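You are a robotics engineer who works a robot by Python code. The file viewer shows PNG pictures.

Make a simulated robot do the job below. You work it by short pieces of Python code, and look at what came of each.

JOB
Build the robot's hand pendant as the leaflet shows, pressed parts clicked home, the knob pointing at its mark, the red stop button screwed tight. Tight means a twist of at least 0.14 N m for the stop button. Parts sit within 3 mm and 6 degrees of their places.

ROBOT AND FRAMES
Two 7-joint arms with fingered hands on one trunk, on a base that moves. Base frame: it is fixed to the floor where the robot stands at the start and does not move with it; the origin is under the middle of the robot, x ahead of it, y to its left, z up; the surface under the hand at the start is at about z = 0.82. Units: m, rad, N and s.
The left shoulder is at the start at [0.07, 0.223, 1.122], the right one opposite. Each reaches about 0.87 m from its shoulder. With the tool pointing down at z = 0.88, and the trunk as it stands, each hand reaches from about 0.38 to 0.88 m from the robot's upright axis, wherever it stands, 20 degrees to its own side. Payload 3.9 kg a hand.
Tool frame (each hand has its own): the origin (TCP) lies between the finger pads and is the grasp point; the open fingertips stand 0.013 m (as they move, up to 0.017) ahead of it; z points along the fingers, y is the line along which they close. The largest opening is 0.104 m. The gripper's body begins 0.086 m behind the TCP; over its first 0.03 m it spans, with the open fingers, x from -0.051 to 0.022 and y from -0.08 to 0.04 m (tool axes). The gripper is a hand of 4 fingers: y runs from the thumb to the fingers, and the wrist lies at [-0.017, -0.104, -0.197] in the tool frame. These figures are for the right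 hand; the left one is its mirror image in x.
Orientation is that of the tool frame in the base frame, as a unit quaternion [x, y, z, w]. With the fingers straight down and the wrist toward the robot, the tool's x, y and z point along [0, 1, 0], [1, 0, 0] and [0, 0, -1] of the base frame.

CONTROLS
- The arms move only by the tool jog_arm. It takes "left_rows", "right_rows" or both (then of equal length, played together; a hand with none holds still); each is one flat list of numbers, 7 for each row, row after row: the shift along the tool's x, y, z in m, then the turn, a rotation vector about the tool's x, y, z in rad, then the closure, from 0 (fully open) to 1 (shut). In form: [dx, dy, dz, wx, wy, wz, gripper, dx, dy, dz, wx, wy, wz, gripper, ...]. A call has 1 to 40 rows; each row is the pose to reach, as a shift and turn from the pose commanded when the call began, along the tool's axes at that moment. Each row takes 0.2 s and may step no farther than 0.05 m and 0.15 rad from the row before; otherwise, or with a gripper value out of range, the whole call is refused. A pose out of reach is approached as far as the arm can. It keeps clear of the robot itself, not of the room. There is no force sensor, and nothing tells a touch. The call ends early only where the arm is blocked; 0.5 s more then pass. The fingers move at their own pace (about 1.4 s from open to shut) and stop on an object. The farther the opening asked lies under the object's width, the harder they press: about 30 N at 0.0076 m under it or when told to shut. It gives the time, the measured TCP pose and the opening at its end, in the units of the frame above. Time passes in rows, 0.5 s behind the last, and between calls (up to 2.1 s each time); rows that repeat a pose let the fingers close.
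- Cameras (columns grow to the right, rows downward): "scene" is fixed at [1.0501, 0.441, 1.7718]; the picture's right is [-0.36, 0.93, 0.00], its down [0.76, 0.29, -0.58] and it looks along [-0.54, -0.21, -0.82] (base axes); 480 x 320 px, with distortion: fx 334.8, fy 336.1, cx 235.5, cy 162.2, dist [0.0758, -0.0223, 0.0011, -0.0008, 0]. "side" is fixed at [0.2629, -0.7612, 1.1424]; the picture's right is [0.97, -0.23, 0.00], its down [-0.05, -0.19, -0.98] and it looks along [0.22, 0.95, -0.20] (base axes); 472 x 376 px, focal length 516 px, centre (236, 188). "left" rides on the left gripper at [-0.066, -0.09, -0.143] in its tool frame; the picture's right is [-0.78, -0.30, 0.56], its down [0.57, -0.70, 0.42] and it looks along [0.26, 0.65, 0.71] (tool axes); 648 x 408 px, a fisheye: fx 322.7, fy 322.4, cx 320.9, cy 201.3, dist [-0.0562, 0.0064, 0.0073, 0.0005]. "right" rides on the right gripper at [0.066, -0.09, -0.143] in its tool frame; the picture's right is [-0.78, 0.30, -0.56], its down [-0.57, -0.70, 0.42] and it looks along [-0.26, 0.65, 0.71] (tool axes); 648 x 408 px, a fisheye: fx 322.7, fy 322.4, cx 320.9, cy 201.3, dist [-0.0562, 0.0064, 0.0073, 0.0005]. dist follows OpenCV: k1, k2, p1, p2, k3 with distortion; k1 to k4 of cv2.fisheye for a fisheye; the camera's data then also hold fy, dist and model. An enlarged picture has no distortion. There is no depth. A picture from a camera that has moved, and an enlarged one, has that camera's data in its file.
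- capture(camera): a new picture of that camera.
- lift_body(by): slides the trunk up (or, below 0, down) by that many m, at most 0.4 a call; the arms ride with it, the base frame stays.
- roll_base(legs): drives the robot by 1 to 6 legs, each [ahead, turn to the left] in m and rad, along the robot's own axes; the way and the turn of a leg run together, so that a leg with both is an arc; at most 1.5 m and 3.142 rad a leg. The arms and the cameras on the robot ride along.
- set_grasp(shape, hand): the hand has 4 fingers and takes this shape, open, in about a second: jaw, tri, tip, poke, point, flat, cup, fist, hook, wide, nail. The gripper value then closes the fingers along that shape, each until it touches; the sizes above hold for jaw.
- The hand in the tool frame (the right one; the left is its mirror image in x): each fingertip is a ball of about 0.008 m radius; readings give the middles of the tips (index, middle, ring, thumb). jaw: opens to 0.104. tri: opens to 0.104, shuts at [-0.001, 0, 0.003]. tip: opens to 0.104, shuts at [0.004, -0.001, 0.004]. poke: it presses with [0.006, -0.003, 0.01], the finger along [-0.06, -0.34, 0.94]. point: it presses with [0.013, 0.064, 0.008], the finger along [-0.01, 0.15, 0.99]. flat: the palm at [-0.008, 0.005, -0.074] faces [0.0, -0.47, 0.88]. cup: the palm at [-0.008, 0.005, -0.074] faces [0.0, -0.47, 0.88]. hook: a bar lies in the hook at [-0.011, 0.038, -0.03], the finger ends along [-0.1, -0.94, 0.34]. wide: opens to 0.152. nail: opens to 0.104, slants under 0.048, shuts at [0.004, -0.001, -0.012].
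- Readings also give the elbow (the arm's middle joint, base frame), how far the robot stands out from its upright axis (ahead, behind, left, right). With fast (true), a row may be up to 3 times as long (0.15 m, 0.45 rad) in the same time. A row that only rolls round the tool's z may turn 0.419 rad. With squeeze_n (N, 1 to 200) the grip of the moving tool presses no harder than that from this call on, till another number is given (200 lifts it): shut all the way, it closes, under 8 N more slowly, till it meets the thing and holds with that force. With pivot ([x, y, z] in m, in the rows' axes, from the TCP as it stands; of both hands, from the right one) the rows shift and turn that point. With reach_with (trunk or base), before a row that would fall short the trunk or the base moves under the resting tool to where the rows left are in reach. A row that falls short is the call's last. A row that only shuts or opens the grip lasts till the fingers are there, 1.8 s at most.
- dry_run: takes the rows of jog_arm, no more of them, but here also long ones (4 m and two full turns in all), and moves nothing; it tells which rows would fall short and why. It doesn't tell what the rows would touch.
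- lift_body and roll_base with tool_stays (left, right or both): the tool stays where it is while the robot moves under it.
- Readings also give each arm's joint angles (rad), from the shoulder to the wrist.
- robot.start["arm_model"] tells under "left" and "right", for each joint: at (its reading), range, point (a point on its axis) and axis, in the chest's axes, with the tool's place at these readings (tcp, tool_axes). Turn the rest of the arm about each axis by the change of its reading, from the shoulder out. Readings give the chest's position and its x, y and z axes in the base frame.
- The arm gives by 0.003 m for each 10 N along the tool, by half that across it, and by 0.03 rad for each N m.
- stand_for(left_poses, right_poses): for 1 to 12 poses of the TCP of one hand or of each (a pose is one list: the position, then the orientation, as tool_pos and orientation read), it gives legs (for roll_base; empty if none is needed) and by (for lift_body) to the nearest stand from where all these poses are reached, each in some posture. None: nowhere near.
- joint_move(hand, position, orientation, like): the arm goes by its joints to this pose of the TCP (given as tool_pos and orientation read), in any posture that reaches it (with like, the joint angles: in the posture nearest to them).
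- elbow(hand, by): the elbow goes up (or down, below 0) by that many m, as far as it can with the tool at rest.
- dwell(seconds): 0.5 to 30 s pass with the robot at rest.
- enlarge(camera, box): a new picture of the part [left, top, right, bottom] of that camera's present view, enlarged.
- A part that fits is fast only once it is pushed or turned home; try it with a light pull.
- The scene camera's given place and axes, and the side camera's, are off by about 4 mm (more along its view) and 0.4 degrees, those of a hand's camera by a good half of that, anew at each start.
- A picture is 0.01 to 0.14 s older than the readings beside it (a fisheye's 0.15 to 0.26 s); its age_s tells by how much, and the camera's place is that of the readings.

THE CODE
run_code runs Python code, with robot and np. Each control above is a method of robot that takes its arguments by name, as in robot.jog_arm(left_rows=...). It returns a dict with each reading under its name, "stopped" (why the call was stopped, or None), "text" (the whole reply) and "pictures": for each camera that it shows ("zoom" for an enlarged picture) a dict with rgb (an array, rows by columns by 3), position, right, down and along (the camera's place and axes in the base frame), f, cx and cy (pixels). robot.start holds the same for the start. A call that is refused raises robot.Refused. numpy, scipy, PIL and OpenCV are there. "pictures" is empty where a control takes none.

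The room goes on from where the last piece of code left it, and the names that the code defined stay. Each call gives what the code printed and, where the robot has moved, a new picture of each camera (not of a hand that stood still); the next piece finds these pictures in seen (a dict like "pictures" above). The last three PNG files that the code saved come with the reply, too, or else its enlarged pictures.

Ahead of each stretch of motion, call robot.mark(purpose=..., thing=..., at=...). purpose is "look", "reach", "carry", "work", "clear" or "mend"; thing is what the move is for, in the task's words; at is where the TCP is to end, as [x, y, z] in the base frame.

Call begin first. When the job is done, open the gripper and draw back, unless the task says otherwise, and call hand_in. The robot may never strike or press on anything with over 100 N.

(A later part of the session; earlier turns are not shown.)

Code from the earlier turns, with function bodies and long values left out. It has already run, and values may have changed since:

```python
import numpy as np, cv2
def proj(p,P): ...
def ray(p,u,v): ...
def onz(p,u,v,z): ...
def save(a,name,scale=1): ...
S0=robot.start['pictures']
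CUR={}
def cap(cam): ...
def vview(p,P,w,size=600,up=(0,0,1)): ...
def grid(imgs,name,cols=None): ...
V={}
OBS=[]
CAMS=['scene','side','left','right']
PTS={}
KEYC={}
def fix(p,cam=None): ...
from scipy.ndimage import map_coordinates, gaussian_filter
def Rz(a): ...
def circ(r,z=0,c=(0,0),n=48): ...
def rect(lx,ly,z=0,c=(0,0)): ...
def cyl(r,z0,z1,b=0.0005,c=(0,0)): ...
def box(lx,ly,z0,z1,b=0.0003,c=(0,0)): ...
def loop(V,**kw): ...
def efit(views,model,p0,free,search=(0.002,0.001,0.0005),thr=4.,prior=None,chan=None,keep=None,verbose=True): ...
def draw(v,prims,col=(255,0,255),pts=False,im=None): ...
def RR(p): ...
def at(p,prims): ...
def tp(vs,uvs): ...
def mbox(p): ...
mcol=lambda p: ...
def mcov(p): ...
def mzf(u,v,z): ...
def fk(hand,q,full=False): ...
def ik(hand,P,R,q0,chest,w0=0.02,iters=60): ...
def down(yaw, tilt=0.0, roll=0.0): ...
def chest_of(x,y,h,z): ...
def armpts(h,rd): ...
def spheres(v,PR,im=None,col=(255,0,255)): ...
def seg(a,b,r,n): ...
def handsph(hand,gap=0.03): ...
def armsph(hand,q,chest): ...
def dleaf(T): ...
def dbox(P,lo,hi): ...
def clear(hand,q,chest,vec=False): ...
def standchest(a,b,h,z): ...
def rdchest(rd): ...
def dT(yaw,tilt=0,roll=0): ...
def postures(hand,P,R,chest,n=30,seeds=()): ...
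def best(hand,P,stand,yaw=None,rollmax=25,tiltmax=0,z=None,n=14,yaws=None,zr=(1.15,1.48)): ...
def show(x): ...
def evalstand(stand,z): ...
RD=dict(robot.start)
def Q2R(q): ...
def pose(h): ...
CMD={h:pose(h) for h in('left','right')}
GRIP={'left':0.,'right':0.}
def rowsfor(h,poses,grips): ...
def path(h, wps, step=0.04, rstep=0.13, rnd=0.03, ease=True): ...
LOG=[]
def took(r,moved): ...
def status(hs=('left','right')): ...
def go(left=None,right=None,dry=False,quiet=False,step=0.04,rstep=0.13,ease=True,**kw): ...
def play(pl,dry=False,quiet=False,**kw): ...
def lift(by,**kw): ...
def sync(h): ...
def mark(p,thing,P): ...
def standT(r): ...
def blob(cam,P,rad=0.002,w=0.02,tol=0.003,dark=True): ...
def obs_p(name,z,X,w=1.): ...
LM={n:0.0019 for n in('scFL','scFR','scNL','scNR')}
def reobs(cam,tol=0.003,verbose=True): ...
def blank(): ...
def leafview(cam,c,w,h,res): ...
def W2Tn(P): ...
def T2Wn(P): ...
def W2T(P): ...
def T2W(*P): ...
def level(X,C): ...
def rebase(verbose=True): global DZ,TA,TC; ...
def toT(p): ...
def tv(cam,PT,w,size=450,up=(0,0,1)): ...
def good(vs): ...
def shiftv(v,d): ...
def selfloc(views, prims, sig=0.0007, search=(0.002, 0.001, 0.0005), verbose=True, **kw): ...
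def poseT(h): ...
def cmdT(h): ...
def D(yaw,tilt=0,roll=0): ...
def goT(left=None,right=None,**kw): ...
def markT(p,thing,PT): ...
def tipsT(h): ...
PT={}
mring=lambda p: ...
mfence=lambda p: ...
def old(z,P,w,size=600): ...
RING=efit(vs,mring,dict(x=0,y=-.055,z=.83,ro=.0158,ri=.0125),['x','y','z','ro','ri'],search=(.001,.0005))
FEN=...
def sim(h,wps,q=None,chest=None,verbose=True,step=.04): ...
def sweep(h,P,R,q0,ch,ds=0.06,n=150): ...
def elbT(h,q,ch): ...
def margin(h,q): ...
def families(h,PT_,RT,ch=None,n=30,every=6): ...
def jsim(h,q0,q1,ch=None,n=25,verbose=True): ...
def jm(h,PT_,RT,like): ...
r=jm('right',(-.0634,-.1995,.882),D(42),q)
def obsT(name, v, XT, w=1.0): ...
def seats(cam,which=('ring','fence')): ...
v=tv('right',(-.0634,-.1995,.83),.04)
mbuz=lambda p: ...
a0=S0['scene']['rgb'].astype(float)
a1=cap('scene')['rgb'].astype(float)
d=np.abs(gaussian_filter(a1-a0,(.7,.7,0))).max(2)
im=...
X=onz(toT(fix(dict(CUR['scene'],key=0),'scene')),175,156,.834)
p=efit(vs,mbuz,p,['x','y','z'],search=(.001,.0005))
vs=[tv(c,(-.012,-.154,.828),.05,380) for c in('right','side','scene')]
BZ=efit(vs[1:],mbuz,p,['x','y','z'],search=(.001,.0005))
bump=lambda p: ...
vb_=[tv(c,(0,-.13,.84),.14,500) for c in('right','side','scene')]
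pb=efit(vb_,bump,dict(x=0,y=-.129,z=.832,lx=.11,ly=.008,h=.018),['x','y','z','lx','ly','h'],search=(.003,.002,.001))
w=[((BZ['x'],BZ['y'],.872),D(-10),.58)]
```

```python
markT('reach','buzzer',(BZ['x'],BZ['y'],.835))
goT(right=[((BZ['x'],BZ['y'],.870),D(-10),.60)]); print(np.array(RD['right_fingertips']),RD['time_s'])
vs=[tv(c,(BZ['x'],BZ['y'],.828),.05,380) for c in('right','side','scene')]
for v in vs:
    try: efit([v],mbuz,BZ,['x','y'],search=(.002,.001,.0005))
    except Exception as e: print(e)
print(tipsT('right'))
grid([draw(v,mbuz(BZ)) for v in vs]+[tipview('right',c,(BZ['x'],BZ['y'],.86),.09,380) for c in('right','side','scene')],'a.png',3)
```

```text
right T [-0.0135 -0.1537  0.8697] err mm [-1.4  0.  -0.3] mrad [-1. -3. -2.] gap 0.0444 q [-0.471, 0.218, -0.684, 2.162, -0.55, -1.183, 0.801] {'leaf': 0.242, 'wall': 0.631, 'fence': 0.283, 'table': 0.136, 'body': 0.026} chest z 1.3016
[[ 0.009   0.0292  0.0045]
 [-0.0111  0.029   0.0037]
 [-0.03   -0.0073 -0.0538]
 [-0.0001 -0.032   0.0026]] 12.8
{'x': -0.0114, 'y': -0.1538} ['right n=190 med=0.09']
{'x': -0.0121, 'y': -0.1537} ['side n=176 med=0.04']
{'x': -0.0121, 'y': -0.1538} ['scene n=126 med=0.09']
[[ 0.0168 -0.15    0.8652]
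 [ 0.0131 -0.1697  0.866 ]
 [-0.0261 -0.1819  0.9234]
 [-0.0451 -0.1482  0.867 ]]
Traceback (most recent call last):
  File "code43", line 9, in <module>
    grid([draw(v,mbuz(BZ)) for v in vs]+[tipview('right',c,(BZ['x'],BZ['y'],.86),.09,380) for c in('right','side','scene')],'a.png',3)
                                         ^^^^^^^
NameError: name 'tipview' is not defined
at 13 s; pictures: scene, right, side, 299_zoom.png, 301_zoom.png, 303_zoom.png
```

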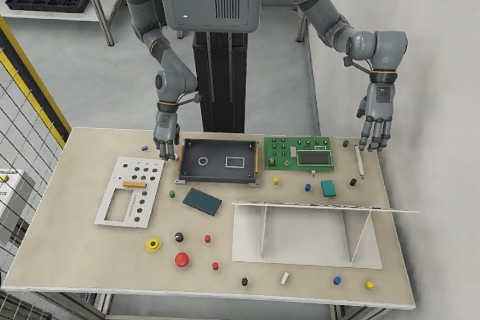

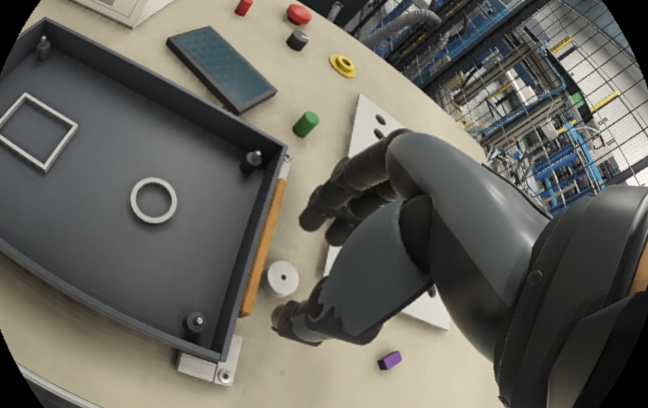

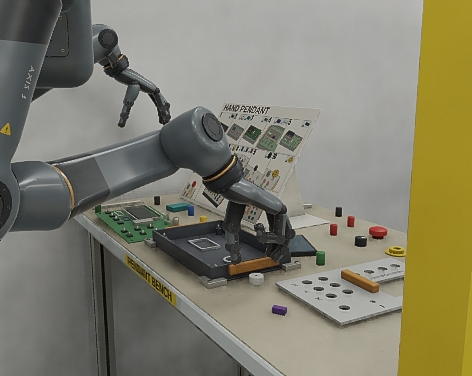

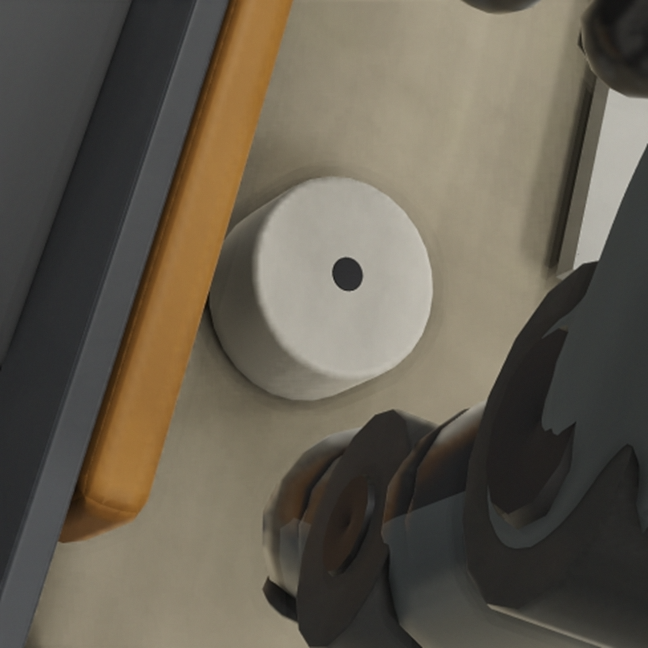

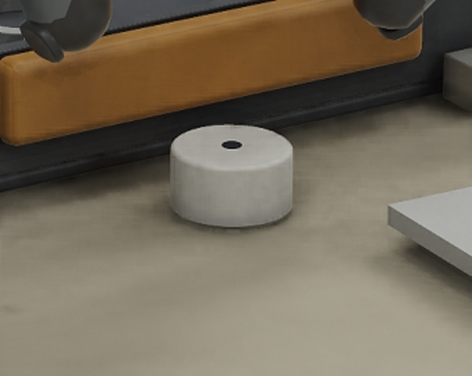

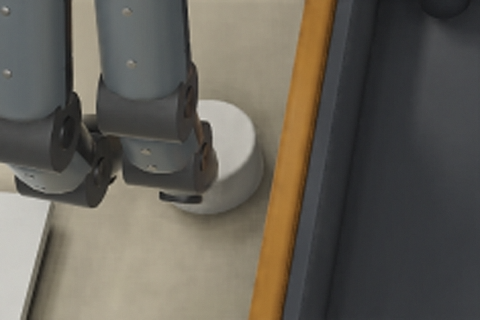

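```python
def tipview(h,cam,PT_,w,size=450):
    v=tv(cam,PT_,w,size); return spheres(v,[(t,.008) for t in tipsT(h)]) if not v.get('bad') else v['rgb']
def grip(h,g,n=1,**kw):
    r=play({h:([CMD[h]]*n,[g]*n)},quiet=True,**kw); print(h,'gap',RD[h+'_finger_gap'],np.round(np.array(RD[h+'_fingertips'])*1e3,1).tolist()); return r
goT(right=[((BZ['x']+.0006,BZ['y']+.001,.8352),None,.62,.015)])
grip('right',1.0,squeeze_n=20)
if 0.015<RD['right_finger_gap']<0.028:
    markT('carry','buzzer',(0,-.054,.8395))
    goT(right=[((BZ['x'],BZ['y']+.001,.885),None,None,.025),((0,-.054,.885),D(20)),((0,-.054,.849),None,None,.02)])
vs=[tv(c,(0,-.055,.84),.07,450) for c in('right','side','scene')]
grid(vs,'a.png',3)
```

```text
right T [-0.0116 -0.1518  0.8348] err mm [-0.1  0.9 -0.4] mrad [-2. -1.  1.] gap 0.0409 q [-0.471, 0.215, -0.672, 2.054, -0.565, -1.089, 0.85] {'leaf': 0.232, 'wall': 0.629, 'fence': 0.283, 'table': 0.1, 'body': 0.05} chest z 1.3016
right gap 0.0172 [[7.3, 14.9, 3.1], [-11.6, 15.3, 3.4], [-30.5, -6.8, -59.0], [-0.2, -15.7, 2.2]]
right T [-0.0007 -0.0528  0.8491] err mm [-0.7  1.2  0.1] mrad [-4. -1. -0.] gap 0.0165 q [-0.255, 0.265, -0.829, 2.039, -0.291, -1.094, 0.49] {'leaf': 0.146, 'wall': 0.585, 'fence': 0.241, 'table': 0.125, 'body': 0.042} chest z 1.302
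at 18 s; pictures: scene, right, side, a.png
```

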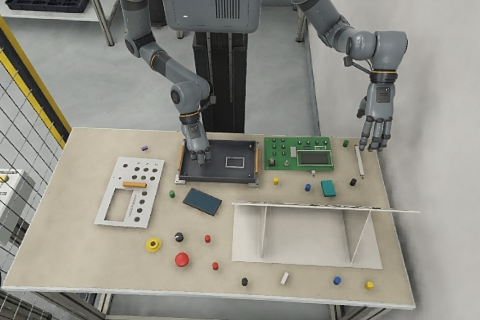

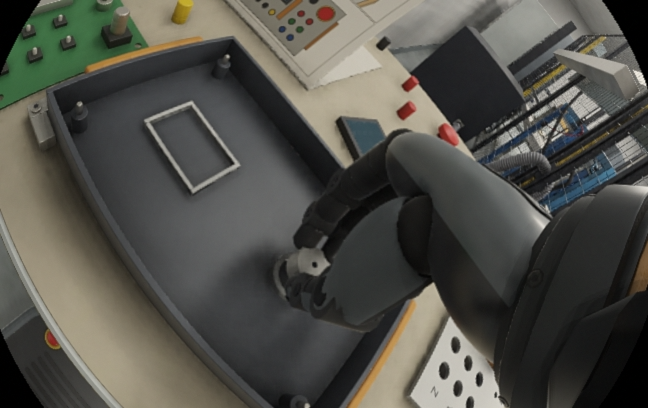

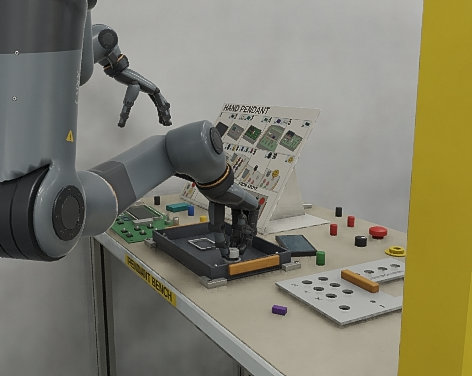

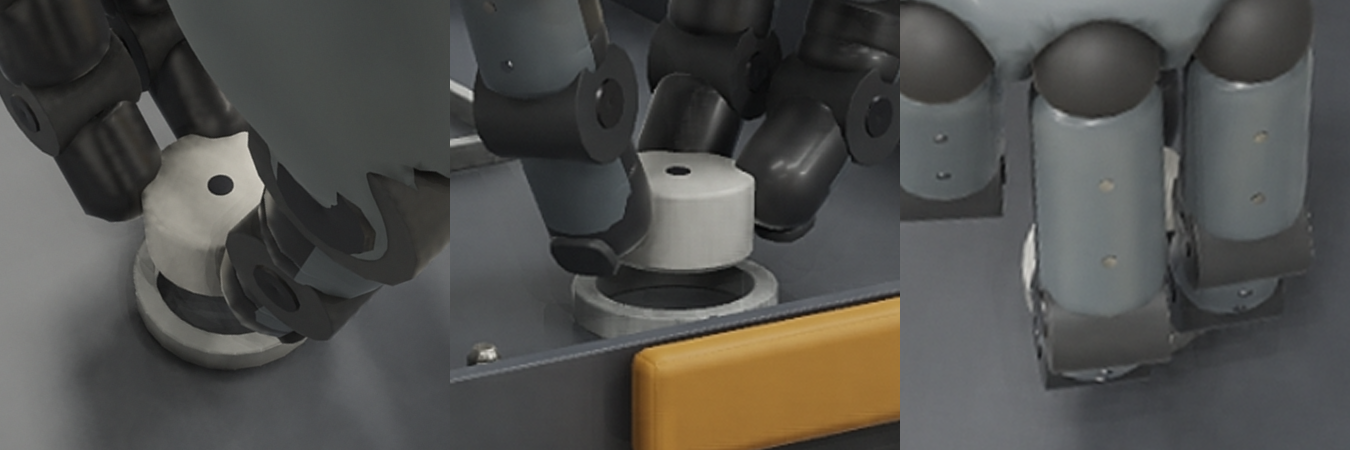

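```python
def localize(cam,parts,sig=.0007,verbose=True):
    # parts: list of (centre, width, prims); returns the shift for this camera's views
    vs=[]; pr=[]
    for c,w,prims in parts:
        v=tv(cam,c,w,500)
        if not v.get('bad'): vs.append(v); pr+=prims
    d=selfloc(vs,pr,sig,verbose=verbose); return d
TRAYP=[((0,.055,.83),.09,mfence(FEN)),((0,-.055,.83),.05,mring(RING))]
d=localize('right',TRAYP); print('cam shift',d*1e3)
vr=shiftv(tv('right',(0,-.055,.84),.05,500),d); vs_=tv('side',(0,-.055,.84),.05,500)
def lumkeep(th):
    def k(v,y,S,P):
        x=(y-S[:,4:6]*4).astype(int).clip(0,v['rgb'].shape[0]-1); x2=(y+S[:,4:6]*4).astype(int).clip(0,v['rgb'].shape[0]-1)
        return np.maximum(v['rgb'][x[:,1],x[:,0]].mean(1),v['rgb'][x2[:,1],x2[:,0]].mean(1))>th
    return k
X,e=tp([vs[0],vs[1]],[(220,185),(228,171)]); print(X,e)
mhole=lambda p: at(p,[loop(circ(.002,.0137),pol=-1)])
p=efit([vr,vs_],mhole,dict(x=X[0],y=X[1],z=X[2]-.0137,rx=0,ry=0),['x','y','z'],search=(.001,.0005))
mb2=lambda p: at(p,[cyl(.012,0.0012,.0135,.001)]+[loop(circ(.002,.0137),pol=-1)]*3)
p=efit([vr,vs_],mb2,p,['x','y','z','rx','ry'],search=(.0007,.0005),keep=lumkeep(100))
grid([draw(v,mb2(p)+mring(RING),pts=True) for v in(vr,vs_)],'a.png')
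```

```text
{'x': -0.0006, 'y': -0.0008, 'z': -0.002} ['right n=495 med=0.03', 'right n=177 med=0.18']
cam shift [0.5627 0.821  2.0351]
[ 0.001  -0.0545  0.8487] [0.22 0.22]
{'x': 0.0011, 'y': -0.0544, 'z': 0.8348} ['right n=4 med=0.24', 'side n=48 med=0.03']
{'x': 0.0009, 'y': -0.054, 'z': 0.8346, 'rx': -0.0134, 'ry': 0.0433} ['right n=77 med=0.22', 'side n=234 med=0.05']
at 18 s; pictures: a.png
```

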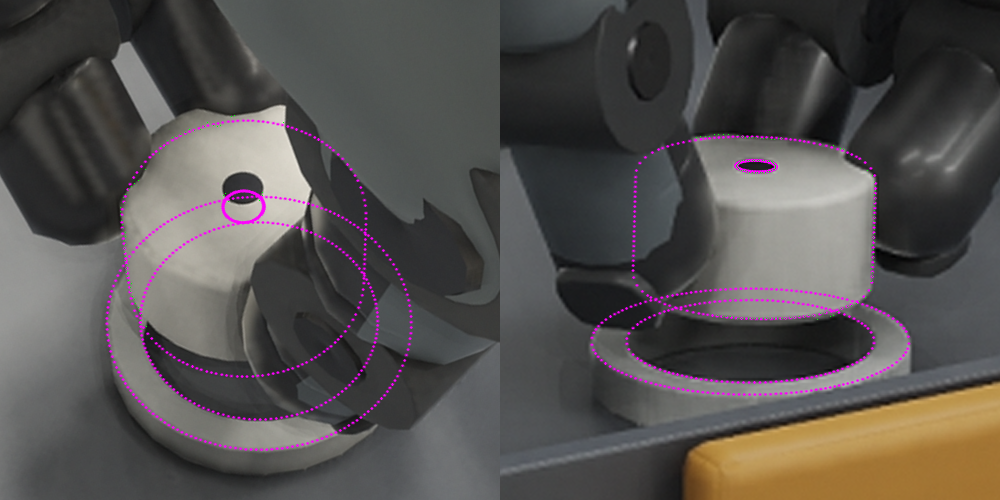

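```python
def wait(t=0.5): took(robot.dwell(seconds=t),('left','right'))
_path=path
def path(h,wps,step=0.04,rstep=0.13,rnd=0.03,ease=True):
    ps,gs=_path(h,wps,step,rstep,rnd,ease)
    if ease and TAIL[0]:
        Pp=ps[-2][0] if len(ps)>1 else CMD[h][0]; Pl,Rl=ps[-1]
        ps=ps[:-1]+[(Pl+(Pp-Pl)*0.02,Rl),(Pl,Rl)]; gs=list(gs)+[gs[-1]]
    return ps,gs
TAIL=[True]
wait(); status(('right',))
d=localize('right',TRAYP); print('cam shift',d*1e3)
vr=shiftv(tv('right',(0,-.055,.84),.05,500),d); vs_=tv('side',(0,-.055,.84),.05,500)
p.update(rx=0,ry=0)
p=efit([vr,vs_],mhole,p,['x','y','z'],search=(.0015,.0005))
p=efit([vr,vs_],mb2,p,['x','y','z','rx','ry'],search=(.0007,.0005),keep=lumkeep(100))
grid([draw(v,mb2(p)+mring(RING),pts=True) for v in(vr,vs_)],'a.png')
```

```text
right T [-0.0006 -0.0529  0.8492] err mm [-0.6  1.1  0.2] mrad [-4. -1. -0.] gap 0.0165 q [-0.255, 0.267, -0.829, 2.04, -0.291, -1.094, 0.492] {'leaf': 0.146, 'wall': 0.586, 'fence': 0.241, 'table': 0.125, 'body': 0.042} chest z 1.302
{'x': 0.0002, 'y': -0.0, 'z': 0.0006} ['right n=495 med=0.02', 'right n=164 med=0.07']
cam shift [-0.1571  0.0188 -0.597 ]
{'x': 0.001, 'y': -0.0548, 'z': 0.8348} ['right n=48 med=0.02', 'side n=48 med=0.04']
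{'x': 0.0005, 'y': -0.0548, 'z': 0.8349, 'rx': -0.0006, 'ry': 0.0369} ['right n=214 med=0.02', 'side n=234 med=0.06']
at 19 s; pictures: scene, side, a.png
```

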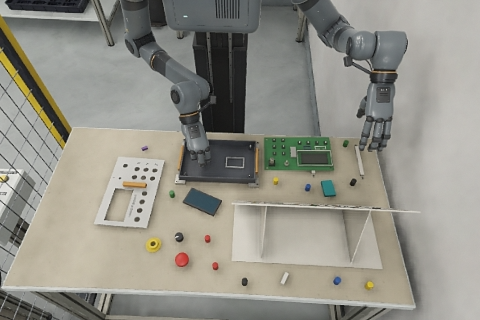

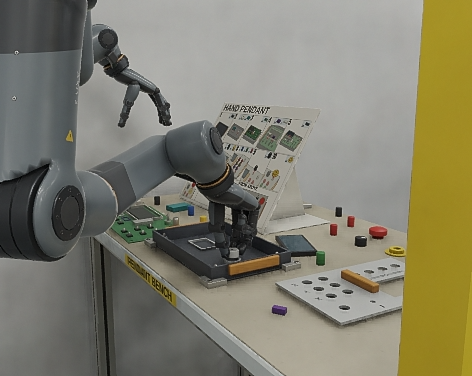

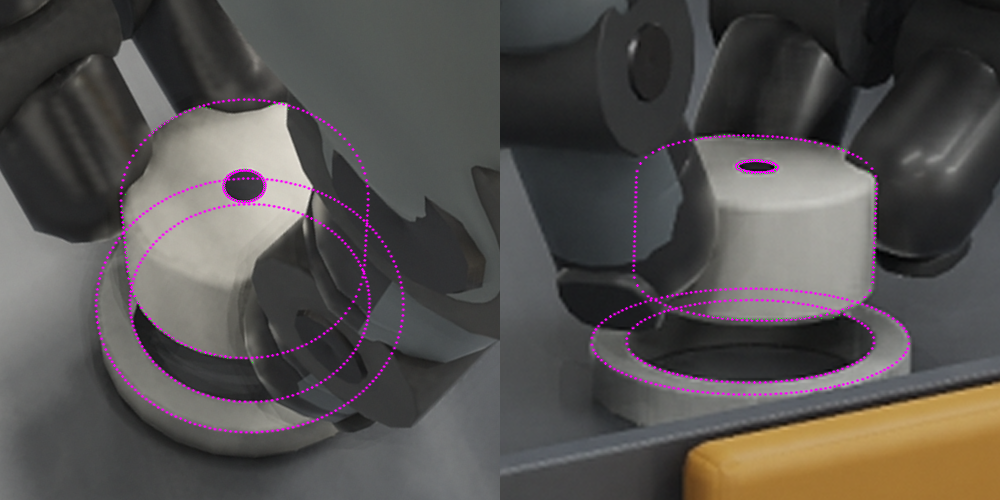

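```python
def objmove(h,p,tgt,Rt=None):
    # tool command that takes the held part from its measured pose p to the target pose
    Pc,Rc=cmdT(h); Ro=RR(p); Po=np.array([p['x'],p['y'],p['z']]); Rt=Rz(p.get('rz',0)) if Rt is None else Rt
    dR=Rt@Ro.T; return np.array(tgt)+dR@(Pc-Po),dR@Rc
P1,R1=objmove('right',p,(0,-.055,.8325)); P2,_=objmove('right',p,(0,-.055,.8265))
goT(right=[(P1,R1,None,.003),(P2,None,None,.003)])
vs_=tv('side',(0,-.055,.835),.05,400); p1=efit([vs_],mb2,dict(p,x=0,y=-.055,z=.8265,rx=0,ry=0),['x','z'],search=(.0015,.0007),keep=lumkeep(100))
grip('right',0.70)
markT('work','buzzer',(0,-.054,.843))
goT(right=[((P2[0]+.0005,P2[1],.858),D(20),None,.01)])
v2=tv('side',(0,-.055,.835),.05,400); v3=tv('right',(0,-.055,.835),.05,400)
p2=efit([v2,v3],mb2,p1,['x','y','z','rx','ry'],search=(.002,.0007),keep=lumkeep(100))
grid([draw(vs_,mb2(p1)),draw(v2,mb2(p2)),draw(v3,mb2(p2))],'a.png',3)
```

```text
right T [-0.0002 -0.0543  0.8419] err mm [ 0.7 -0.1  1.2] mrad [-4. -1. -3.] gap 0.0165 q [-0.278, 0.274, -0.836, 2.016, -0.342, -1.026, 0.517] {'leaf': 0.145, 'wall': 0.586, 'fence': 0.243, 'table': 0.112, 'body': 0.048} chest z 1.302
{'x': 0.0, 'z': 0.8279} ['side n=202 med=0.05']
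right gap 0.0301 [[9.7, 22.7, 3.6], [-11.1, 24.1, 3.8], [-30.8, -7.9, -54.7], [0.1, -23.8, 3.1]]
right T [ 0.     -0.0555  0.8582] err mm [ 0.5 -1.2  0.2] mrad [-3. -3. -0.] gap 0.0301 q [-0.258, 0.269, -0.829, 2.068, -0.291, -1.114, 0.483] {'leaf': 0.151, 'wall': 0.587, 'fence': 0.241, 'table': 0.134, 'body': 0.037} chest z 1.302
{'x': -0.0002, 'y': -0.0554, 'z': 0.8291, 'rx': -0.0069, 'ry': -0.0017} ['side n=126 med=0.31', 'right n=233 med=0.02']
at 22 s; pictures: scene, right, side, a.png
```

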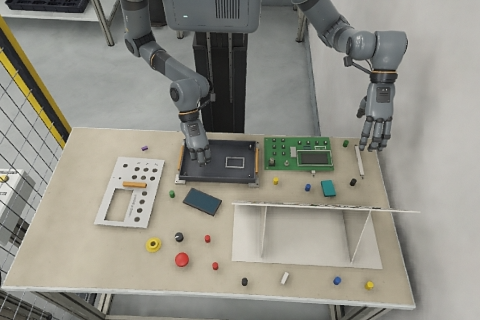

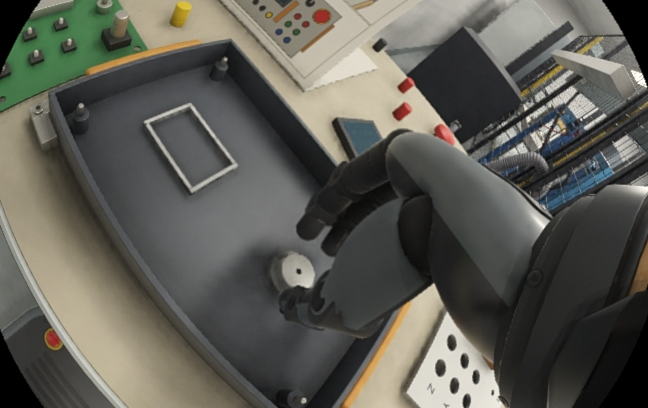

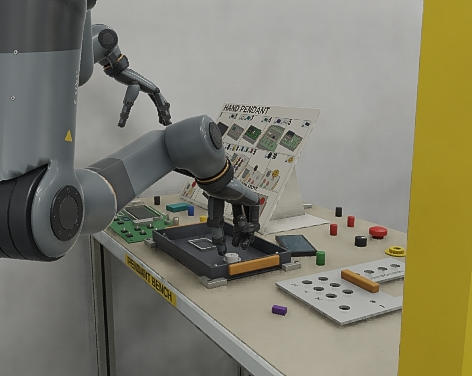

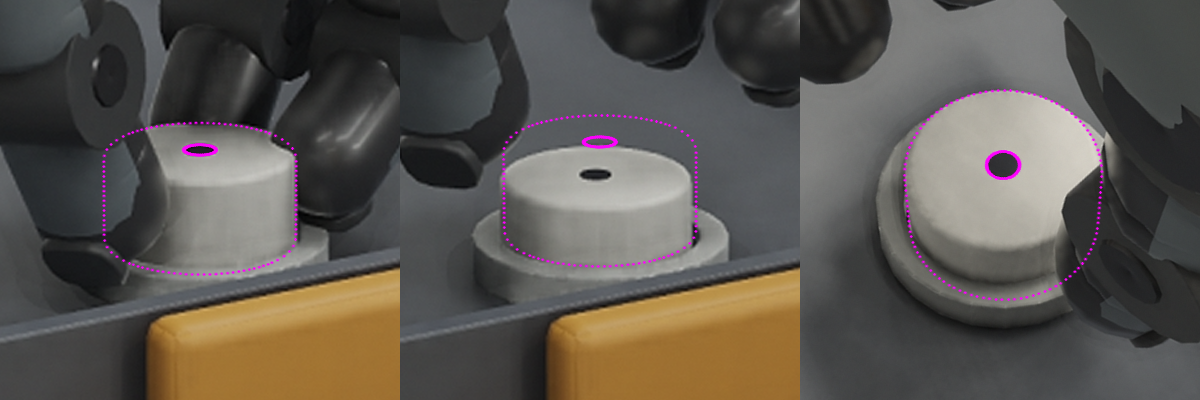

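```python
print(v3['raw'].get('age_s'),[ (l['time_s']) for l in LOG[-5:]])
d=localize('right',TRAYP); print('cam shift',d*1e3)
v3=shiftv(tv('right',(0,-.055,.835),.05,400),d)
p2=efit([v2],mb2,dict(p1,z=.825,x=0,y=-.055),['x','z'],search=(.001,.0007),keep=lumkeep(100))
p3=efit([v2,v3],mb2,p2,['x','y','z'],search=(.002,.0007),keep=lumkeep(100))
vfl=[tv('side',(0,.055,.828),.09,600)]
mfl=lambda p: at(p,[box(.0419,.0618,p['z0'],0,.0002)])
efit(vfl,mfl,dict(FEN,z0=-.005),['z0'],search=(.001,.0005))
grid([draw(v2,mb2(p3)),draw(v3,mb2(p3)+mring(RING))],'a.png',3)
```

```text
0.209 [18.2, 18.7, 20.0, 21.4, 22.2]
{'x': 0.0006, 'y': 0.0004, 'z': 0.0004} ['right n=322 med=0.09', 'right n=171 med=0.53']
cam shift [-0.5689 -0.3589 -0.3734]
{'x': -0.0006, 'z': 0.8248} ['side n=245 med=0.05']
{'x': -0.0007, 'y': -0.0551, 'z': 0.8248} ['side n=245 med=0.05', 'right n=59 med=0.41']
{'z0': -0.0046} ['side n=158 med=0.17']
at 22 s; pictures: a.png
```

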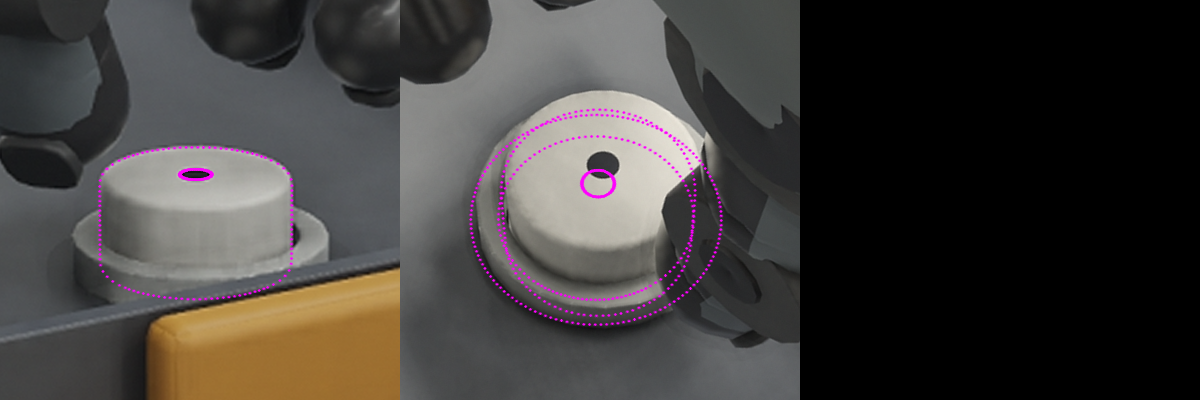

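```python
TAIL[0]=False
grip('right',1.0)
goT(right=[((-.0003,-.054,.850),None,None,.004),((-.0003,-.054,.8425),None,None,.003)]); print(np.round(np.array(RD['right_fingertips'])*1e3,1).tolist())
v1=tv('side',(0,-.055,.84),.06,400)
markT('clear','buzzer',(0,-.054,.875))
goT(right=[((-.0003,-.054,.875),None,None,.015)])
v2=tv('side',(0,-.055,.835),.05,400)
p4=efit([v2],mb2,p2,['x','z'],search=(.002,.0007),keep=lumkeep(100))
grid([v1,draw(v2,mb2(p4))],'a.png')
```

```text
right gap 0.0001 [[6.9, 5.1, 3.4], [-10.8, 4.5, 4.7], [-29.9, -6.7, -54.2], [-0.4, -6.9, 2.8]]
right T [ 0.0021 -0.0522  0.85  ] err mm [2.4 1.8 7.5] mrad [  4. -10.  -2.] gap 0.0001 q [-0.253, 0.264, -0.826, 2.035, -0.29, -1.084, 0.49] {'leaf': 0.145, 'wall': 0.585, 'fence': 0.242, 'table': 0.124, 'body': 0.043} chest z 1.3016
[[6.9, 2.9, 4.8], [-11.2, 0.8, 2.2], [-30.4, -5.0, -64.1], [-1.1, -4.3, 1.4]]
right T [-0.0006 -0.0529  0.8741] err mm [-0.3  1.1 -0.9] mrad [-1.  1. -2.] gap 0.0001 q [-0.241, 0.274, -0.834, 2.11, -0.276, -1.171, 0.482] {'leaf': 0.156, 'wall': 0.586, 'fence': 0.237, 'table': 0.148, 'body': 0.029} chest z 1.3017
{'x': -0.0002, 'z': 0.825} ['side n=231 med=0.05']
at 27 s; pictures: scene, right, side, a.png
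```

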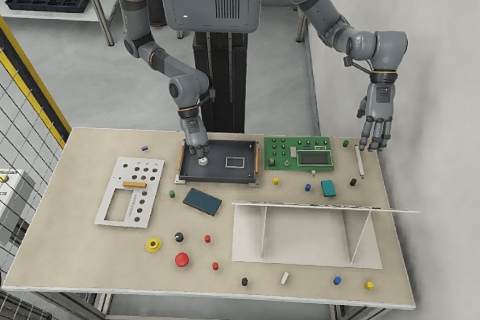

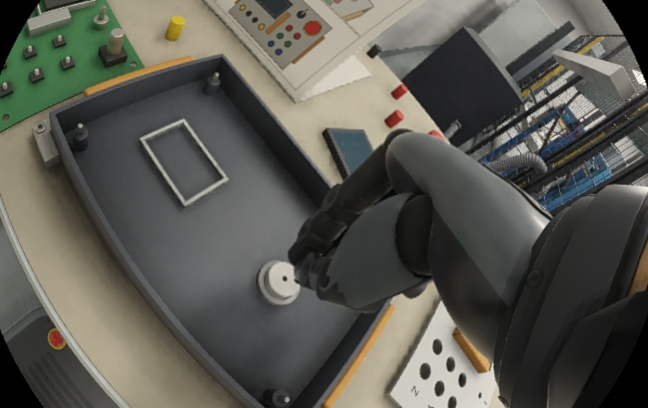

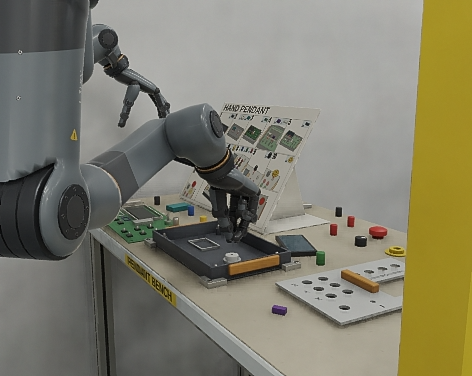

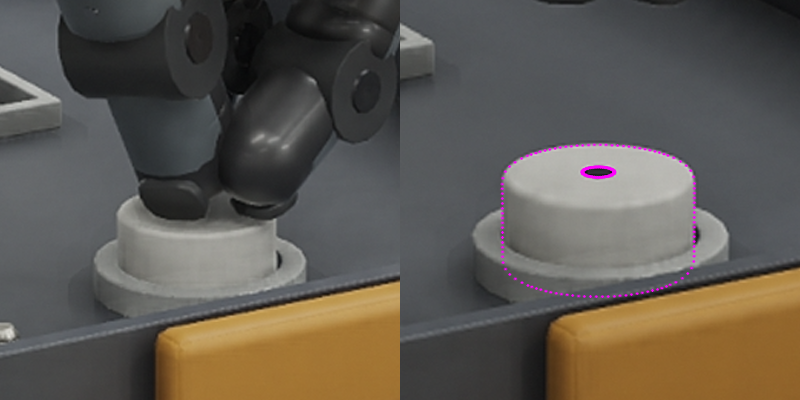

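```python
markT('work','buzzer',(0,-.054,.843))
goT(right=[((-.0003,-.054,.862),None,.68,.006),((-.0003,-.054,.8425),None,.68,.008)])
grip('right',1.0,squeeze_n=2)
v1=tv('side',(0,-.055,.838),.06,400); efit([v1],mhole,p4,['x','z'],search=(.002,.0007))
goT(right=[((-.0003,-.054,.8465),None,None,.002)]); print(np.round(np.array(RD['right_fingertips'])*1e3,1).tolist())
v2=tv('side',(0,-.055,.838),.06,400)
grid([draw(v1,mb2(p4)+mring(RING)),draw(v2,mb2(p4)+mring(RING))],'a.png')
```

```text
right T [ 0.0003 -0.052   0.8437] err mm [0.6 2.  1.2] mrad [-1.  1. -2.] gap 0.0324 q [-0.248, 0.271, -0.834, 2.016, -0.291, -1.077, 0.508] {'leaf': 0.142, 'wall': 0.584, 'fence': 0.239, 'table': 0.117, 'body': 0.047} chest z 1.3017
right gap 0.0176 [[8.1, 14.5, 3.7], [-11.0, 16.6, 2.9], [-30.8, -6.8, -56.9], [-0.7, -17.6, 3.9]]
{'x': 0.0001, 'z': 0.8251} ['side n=48 med=0.02']
right T [-0.0001 -0.0535  0.8458] err mm [ 0.2  0.5 -0.7] mrad [-1.  1. -2.] gap 0.0161 q [-0.25, 0.274, -0.833, 2.028, -0.288, -1.084, 0.504] {'leaf': 0.144, 'wall': 0.585, 'fence': 0.239, 'table': 0.12, 'body': 0.045} chest z 1.3017
[[8.1, 14.5, 3.7], [-11.0, 18.1, 3.5], [-30.8, -6.8, -56.9], [-0.7, -17.6, 3.9]]
at 31 s; pictures: scene, right, side, a.png
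```

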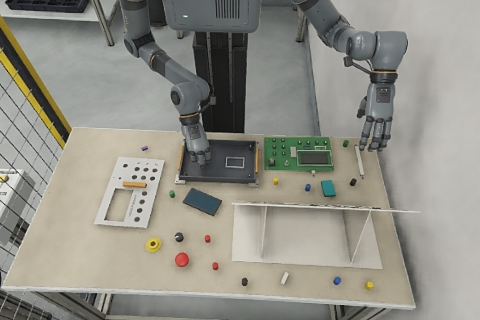

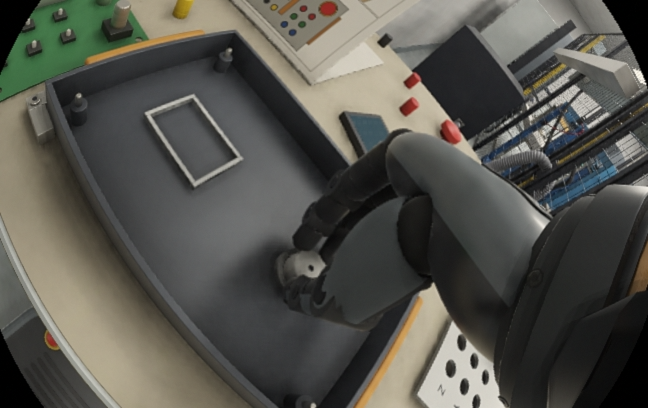

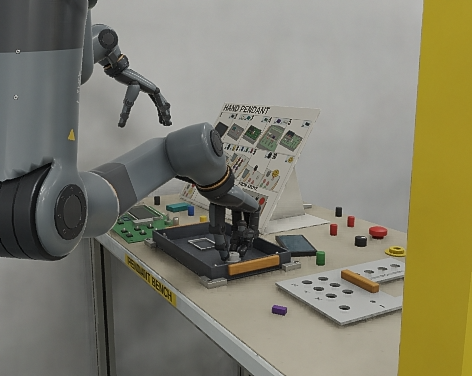

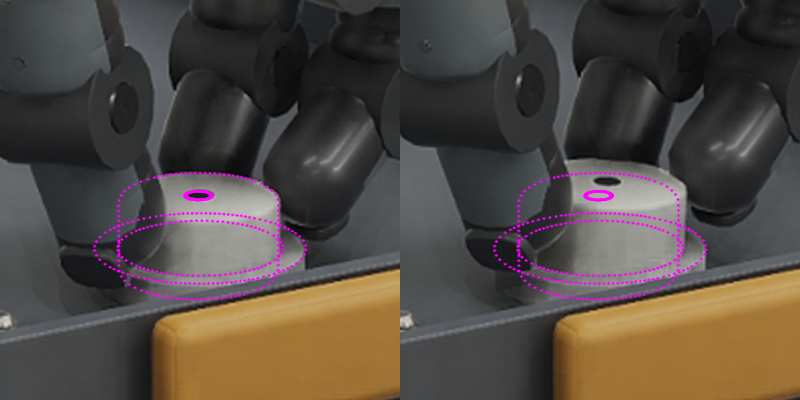

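```python
mr2=lambda p: at(p,[cyl(.016,p['z0'],0,.0002)])
for c in('scene','left','side'):
    v=old(V['ring'][c],(0,-.055,.828),.05); q=efit([v],mr2,dict(RING,z0=-.0055),['z0'],search=(.001,.0005)); print(c,RING['z']+q['z0'])
ims=[]
for c in('scene','left','side'):
    v=old(V['bat'][c],(0,.055,.828),.075); q=efit([v],mfl,dict(FEN,z0=-.0055),['z0'],search=(.001,.0005)); print(c,FEN['z']+q['z0']); ims.append(draw(v,mfl(q)))
v=old(V['ring']['side'],(0,-.055,.828),.04); ims=[ims[2],draw(v,[loop(circ(.0124,.8245,(0,-.055))),loop(circ(.016,.8245,(0,-.055)))])]
grid(ims,'a.png')
```

```text
{'z0': -0.0047} ['scene n=271 med=0.06']
scene 0.8257049679895136
{'z0': -0.0051} ['left n=260 med=0.10']
left 0.8252999507824129
{'z0': -0.0047} ['side n=173 med=0.05']
side 0.8257025069131261
{'z0': -0.0044} ['scene n=392 med=0.05']
scene 0.825543399621602
{'z0': -0.0048} ['left n=373 med=0.07']
left 0.8251492202534105
{'z0': -0.0042} ['side n=294 med=0.10']
side 0.8257572189489502
at 31 s; pictures: a.png
```

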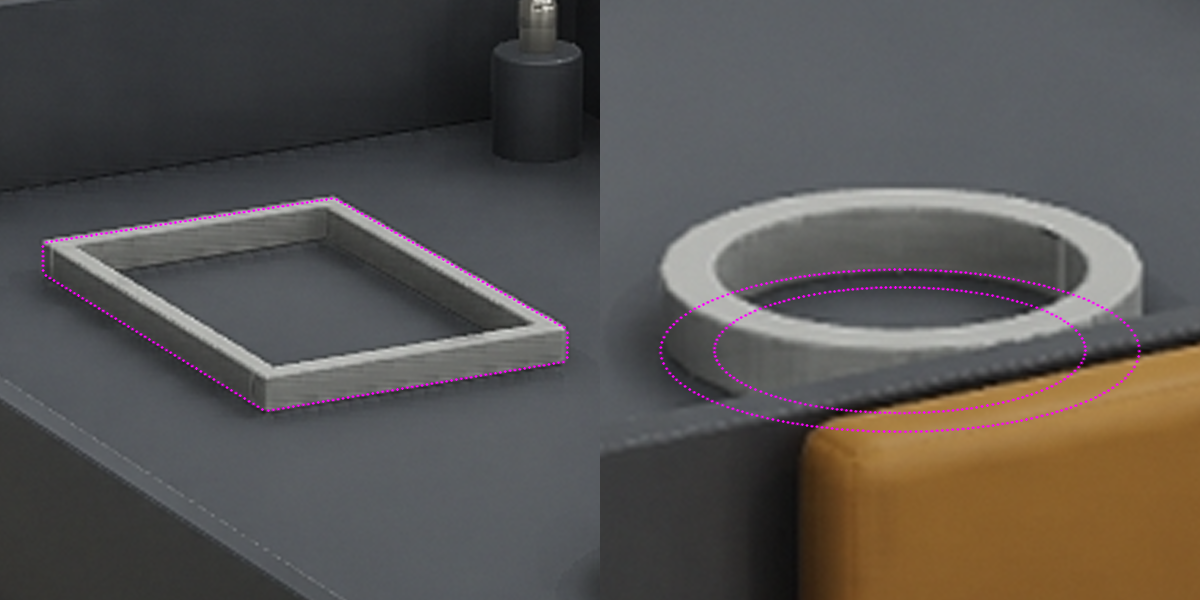

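```python
ZT=0.8212
def occl(h,q,cam,pts,ch=None):
    C,r,n=armsph(h,np.array(q),ch or rdchest(RD)); C=W2Tn(C); o=W2T(S0[cam]['position']); out=[]
    for P in pts:
        u=np.array(P)-o; s=np.clip((C-o)@u/(u@u),0,1); out.append(round(float((np.linalg.norm(C-o-s[:,None]*u,axis=1)-r).min()),3))
    return out
corn=[(a,b,.85) for a in(-.07,.07) for b in(-.11,.11)]
for P,y in(((.10,-.29,1.0),40),((.12,-.27,1.02),30),((.12,-.27,1.06),30),((.14,-.24,1.0),50)):
    q,m=sim('right',[((0,-.054,.89),None),(P,D(y))]); print(occl('right',q,'side',corn),elbT('right',q,rdchest(RD)))
vs=[tv(c,(PT['batt']['x'],PT['batt']['y'],.828),.085,400) for c in('scene','left')]
BT=efit(vs,mbox,dict(PT['batt'],z=ZT,h=.0127,lx=.055,ly=.035),['x','y','rz'])
yb=np.degrees(BT['rz'])
w=[((BT['x'],BT['y'],.87),D(yb),.33),((BT['x'],BT['y'],.835),None),((BT['x'],BT['y'],.89),None),((0,.055,.89),D(-90)),((0,.055,.84),None)]
for k in(1,2,4,5): q,m=sim('left',w[:k]); print(elbT('left',q,rdchest(RD)))
blank()
```

```text
sim right 10 rows err 0.0001 {'leaf': 0.15, 'wall': 0.586, 'fence': 0.081, 'table': 0.135, 'body': 0.024} [-0.03  0.73 -0.04  2.21  0.96 -1.35 -0.22]
[0.027, -0.008, 0.053, 0.004] [-0.2957 -0.4421  1.0869]
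sim right 10 rows err 0.0000 {'leaf': 0.15, 'wall': 0.586, 'fence': 0.102, 'table': 0.135, 'body': 0.024} [ 0.06  0.59 -0.08  2.22  0.73 -1.46 -0.03]
[0.018, -0.017, 0.048, -0.008] [-0.2702 -0.408   1.0641]
sim right 11 rows err 0.0000 {'leaf': 0.149, 'wall': 0.586, 'fence': 0.105, 'table': 0.134, 'body': 0.023} [ 0.13  0.55 -0.02  2.26  0.75 -1.6  -0.02]
[0.018, -0.008, 0.041, -0.014] [-0.2484 -0.3989  1.0631]
sim right 10 rows err 0.0001 {'leaf': 0.149, 'wall': 0.586, 'fence': 0.079, 'table': 0.133, 'body': 0.026} [ 0.19  0.68 -0.18  2.06  0.99 -1.39 -0.32]
[0.031, 0.018, 0.036, -0.005] [-0.2348 -0.4241  1.0851]
{'x': 0.0881, 'y': 0.3606, 'rz': 0.1392} ['scene n=342 med=0.47', 'left n=412 med=0.06']
sim left 7 rows err 0.0000 {'leaf': 0.044, 'wall': 0.099, 'fence': 0.718, 'table': 0.142, 'body': 0.127} [-0.25  0.4   0.03  1.96  0.27 -1.08  0.22]
[-0.3615  0.309   1.0388]
sim left 8 rows err 0.0000 {'leaf': 0.028, 'wall': 0.099, 'fence': 0.718, 'table': 0.119, 'body': 0.122} [-0.25  0.37  0.01  1.87  0.25 -0.98  0.21]
[-0.3612  0.3018  1.0358]
sim left 22 rows err 0.0000 {'leaf': 0.038, 'wall': 0.1, 'fence': 0.572, 'table': 0.134, 'body': 0.125} [ 0.06  0.65 -0.57  2.16  1.03 -1.31 -0.77]
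[-0.2725  0.3591  1.0656]
sim left 23 rows err 0.0000 {'leaf': 0.038, 'wall': 0.1, 'fence': 0.572, 'table': 0.128, 'body': 0.125} [ 0.04  0.62 -0.62  2.04  1.   -1.22 -0.86]
[-0.278   0.3506  1.0591]
at 31 s; pictures: a.png
```

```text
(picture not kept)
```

```python
markT('carry','buzzer',(0,-.054,.8425))
goT(right=[((-.0003,-.0542,.8425),None,None,.002)],quiet=True)
grip('right',0.68,squeeze_n=20)
r=robot.set_grasp(shape='tri',hand='left'); took(r,('left',)); GRIP['left']=0
markT('reach','battery',(BT['x'],BT['y'],.8355))
goT(right=[((0,-.054,.89),None,.6,.025),((.12,-.26,1.0),D(45),.3)],left=[((BT['x']-.005,BT['y'],.92),D(yb),.3,.025),((BT['x'],BT['y'],.868),None,.33,.02)])
wait()
v=tv('side',(0,-.055,.835),.05,400); p5=efit([v],mb2,p4,['x','z'],search=(.002,.0007),keep=lumkeep(100))
reobs('left'); reobs('right')
vs=[tv(c,(BT['x'],BT['y'],.828),.085,400) for c in('left','side')]
BT2=efit(vs,mbox,BT,['x','y','rz']); print(tipsT('left'))
grid([draw(v,mb2(p5))]+[draw(v,mbox(BT)) for v in vs],'a.png',3)
```

```text
right gap 0.0306 [[9.4, 25.7, 3.3], [-10.7, 24.1, 4.0], [-30.1, -7.1, -53.6], [0.2, -24.7, 3.1]]
left T [0.0869 0.3621 0.8685] err mm [-1.3  1.5  0.5] mrad [ 4. -2. -3.] gap 0.0689 q [-0.253, 0.419, 0.017, 1.96, 0.276, -1.061, 0.237] {'leaf': 0.043, 'wall': 0.161, 'fence': 0.718, 'table': 0.141, 'body': 0.132} chest z 1.3017
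right T [ 0.1193 -0.2603  0.9997] err mm [-0.7 -0.3 -0.3] mrad [-1. -2.  0.] gap 0.0709 q [0.08, 0.698, -0.12, 2.147, 0.956, -1.372, -0.255] {'leaf': 0.289, 'wall': 0.776, 'fence': 0.077, 'table': 0.189, 'body': 0.184} chest z 1.3017
{'x': 0.0007, 'z': 0.8246} ['side n=239 med=0.05']
left 6 {'scFL': [-0.7, -1.9], 'r1F': [-1.1, -1.5], 'r2F': [-1.3, -1.4]}
right 22 {'scFL': [-0.1, -1.3], 'scFR': [-0.1, -0.7], 'scNL': [0.1, -1.0], 'scNR': [-0.4, -0.4]}
{'x': 0.087, 'y': 0.36, 'rz': 0.1445} ['left n=381 med=0.06', 'side n=11 med=0.40']
[[0.1306 0.3571 0.8645]
 [0.1278 0.3792 0.8635]
 [0.0767 0.3903 0.9227]
 [0.0437 0.3561 0.8656]]
at 37 s; pictures: scene, right, left, side, a.png
```

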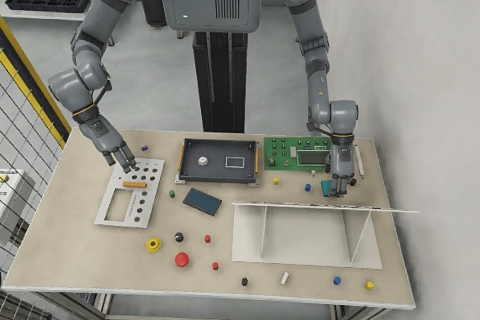

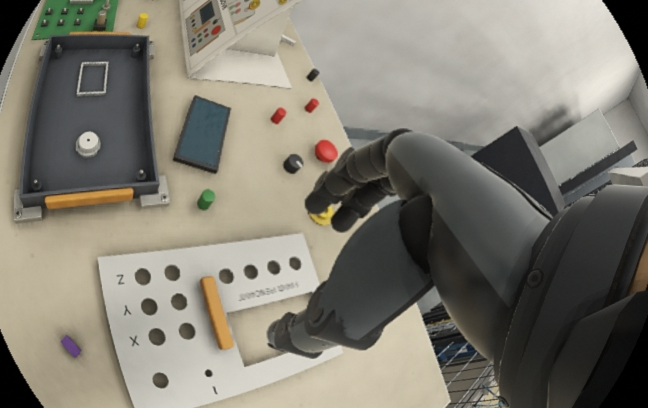

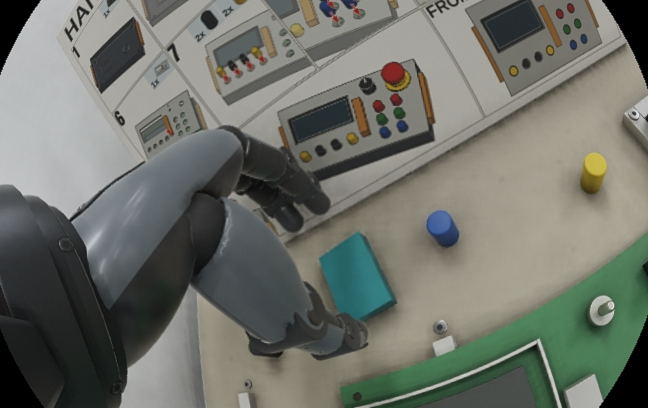

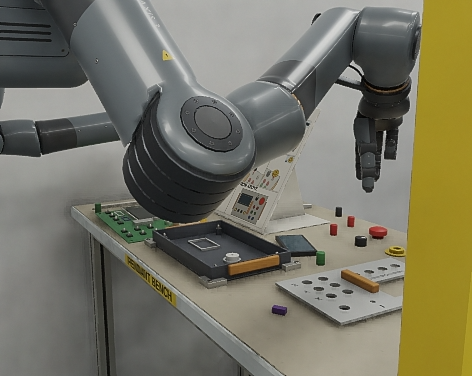

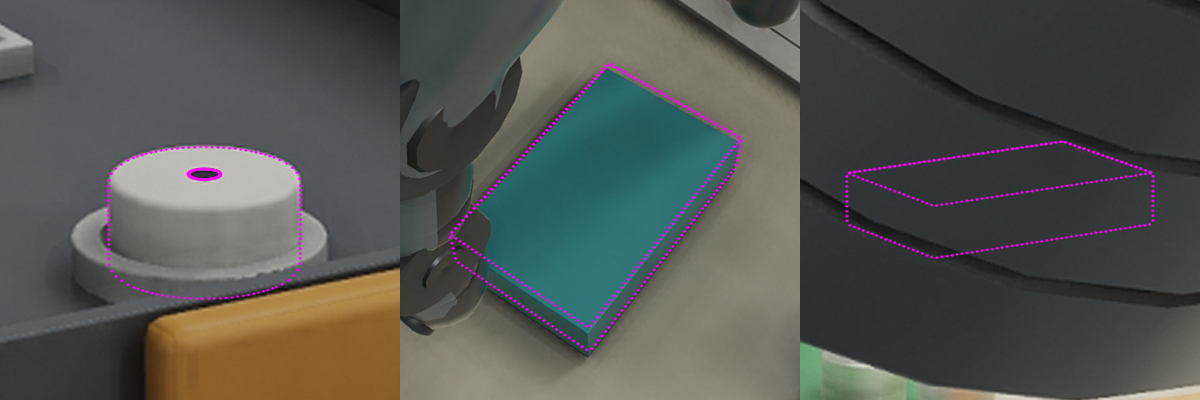

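```python
OBS[:]=[o for o in OBS if not(o['cam'] in('left','right') and o['key']==1)]
seats('right',('fence',)); rebase(); print({k:np.round(v*1e3,1) for k,v in KEYC.items()})
off=(poseT('left')[0]-cmdT('left')[0]); print(off)
goT(left=[((BT['x']+.001,BT['y']-.001,.8352),None,.35,.012)])
grip('left',1.0,squeeze_n=20)
if 0.045<RD['left_finger_gap']<0.06:
    markT('carry','battery',(0,.055,.84))
    goT(left=[((BT['x'],BT['y'],.895),None,None,.025),((0,.06,.895),D(-90)),((0,.055,.849),None,None,.02)])
    wait()
vs=[tv(c,(0,.055,.84),.10,450) for c in('left','side','right')]
grid(vs,'a.png',3)
```

```text
{'x': -0.0001, 'y': 0.0541, 'rz': -0.0018} ['right n=401 med=0.08']
scene [ 1.96  2.35  6.23 -0.02  2.89  4.11] sd [1.57 1.8  1.54 1.21 1.31 1.4 ]
side [-0.24  0.23 -2.71 -1.78  1.56 -0.08] sd [1.71 1.81 1.15 0.75 1.65 0.77]
left [ 0.98  1.09 -0.19 -0.97  2.13  0.43] sd [1.19 1.05 1.53 1.51 1.58 1.49]
right [ 2.67  0.75 -2.78  3.35  4.36  2.44] sd [1.17 0.99 1.46 1.34 1.46 1.45]
rms mm 0.166 worst [('blkFL', 'side', 0, np.float64(0.68)), ('rimFL', 'side', 0, np.float64(0.54)), ('batNL', 'left', 0, np.float64(0.54)), ('rimFL', 'right', 0, np.float64(0.46))]
TC [0.4432 0.1549 0.832 ] TA 17.79213771566745 DZ -0.0013211046743537569
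{('left', 0): array([-0.6, -0.3, -0.2, -0.6,  0.4,  0.3]), ('left', 6): array([ 0.3,  0.5,  0.1,  0.6, -0. , -0.4]), ('right', 0): array([ 0.1,  0.1, -0.2, -0.1,  0.2, -0.4]), ('right', 4): array([ 0.2, -0.2,  0.2,  0.1, -0.2, -0.1]), ('right', 22): array([-0. , -0.1,  0.2,  0.4,  0.1,  0.4])}
[-0.001   0.0015  0.0005]
left T [0.0891 0.3602 0.8359] err mm [-0.1  0.6  0.7] mrad [ 4. -2. -3.] gap 0.0682 q [-0.246, 0.393, -0.007, 1.869, 0.248, -0.976, 0.229] {'leaf': 0.027, 'wall': 0.161, 'fence': 0.719, 'table': 0.119, 'body': 0.126} chest z 1.3017
left gap 0.0496 [[-10.0, 33.1, 4.4], [10.8, 32.3, 3.1], [29.7, -7.9, -56.8], [0.1, -32.9, 2.1]]
left T [-0.0005  0.0548  0.8496] err mm [-0.5 -0.2  0.6] mrad [ 6. -1.  3.] gap 0.0463 q [0.049, 0.637, -0.623, 2.065, 1.0, -1.227, -0.831] {'leaf': 0.124, 'wall': 0.159, 'fence': 0.572, 'table': 0.137, 'body': 0.138} chest z 1.3015
at 45 s; pictures: scene, left, side, a.png
```

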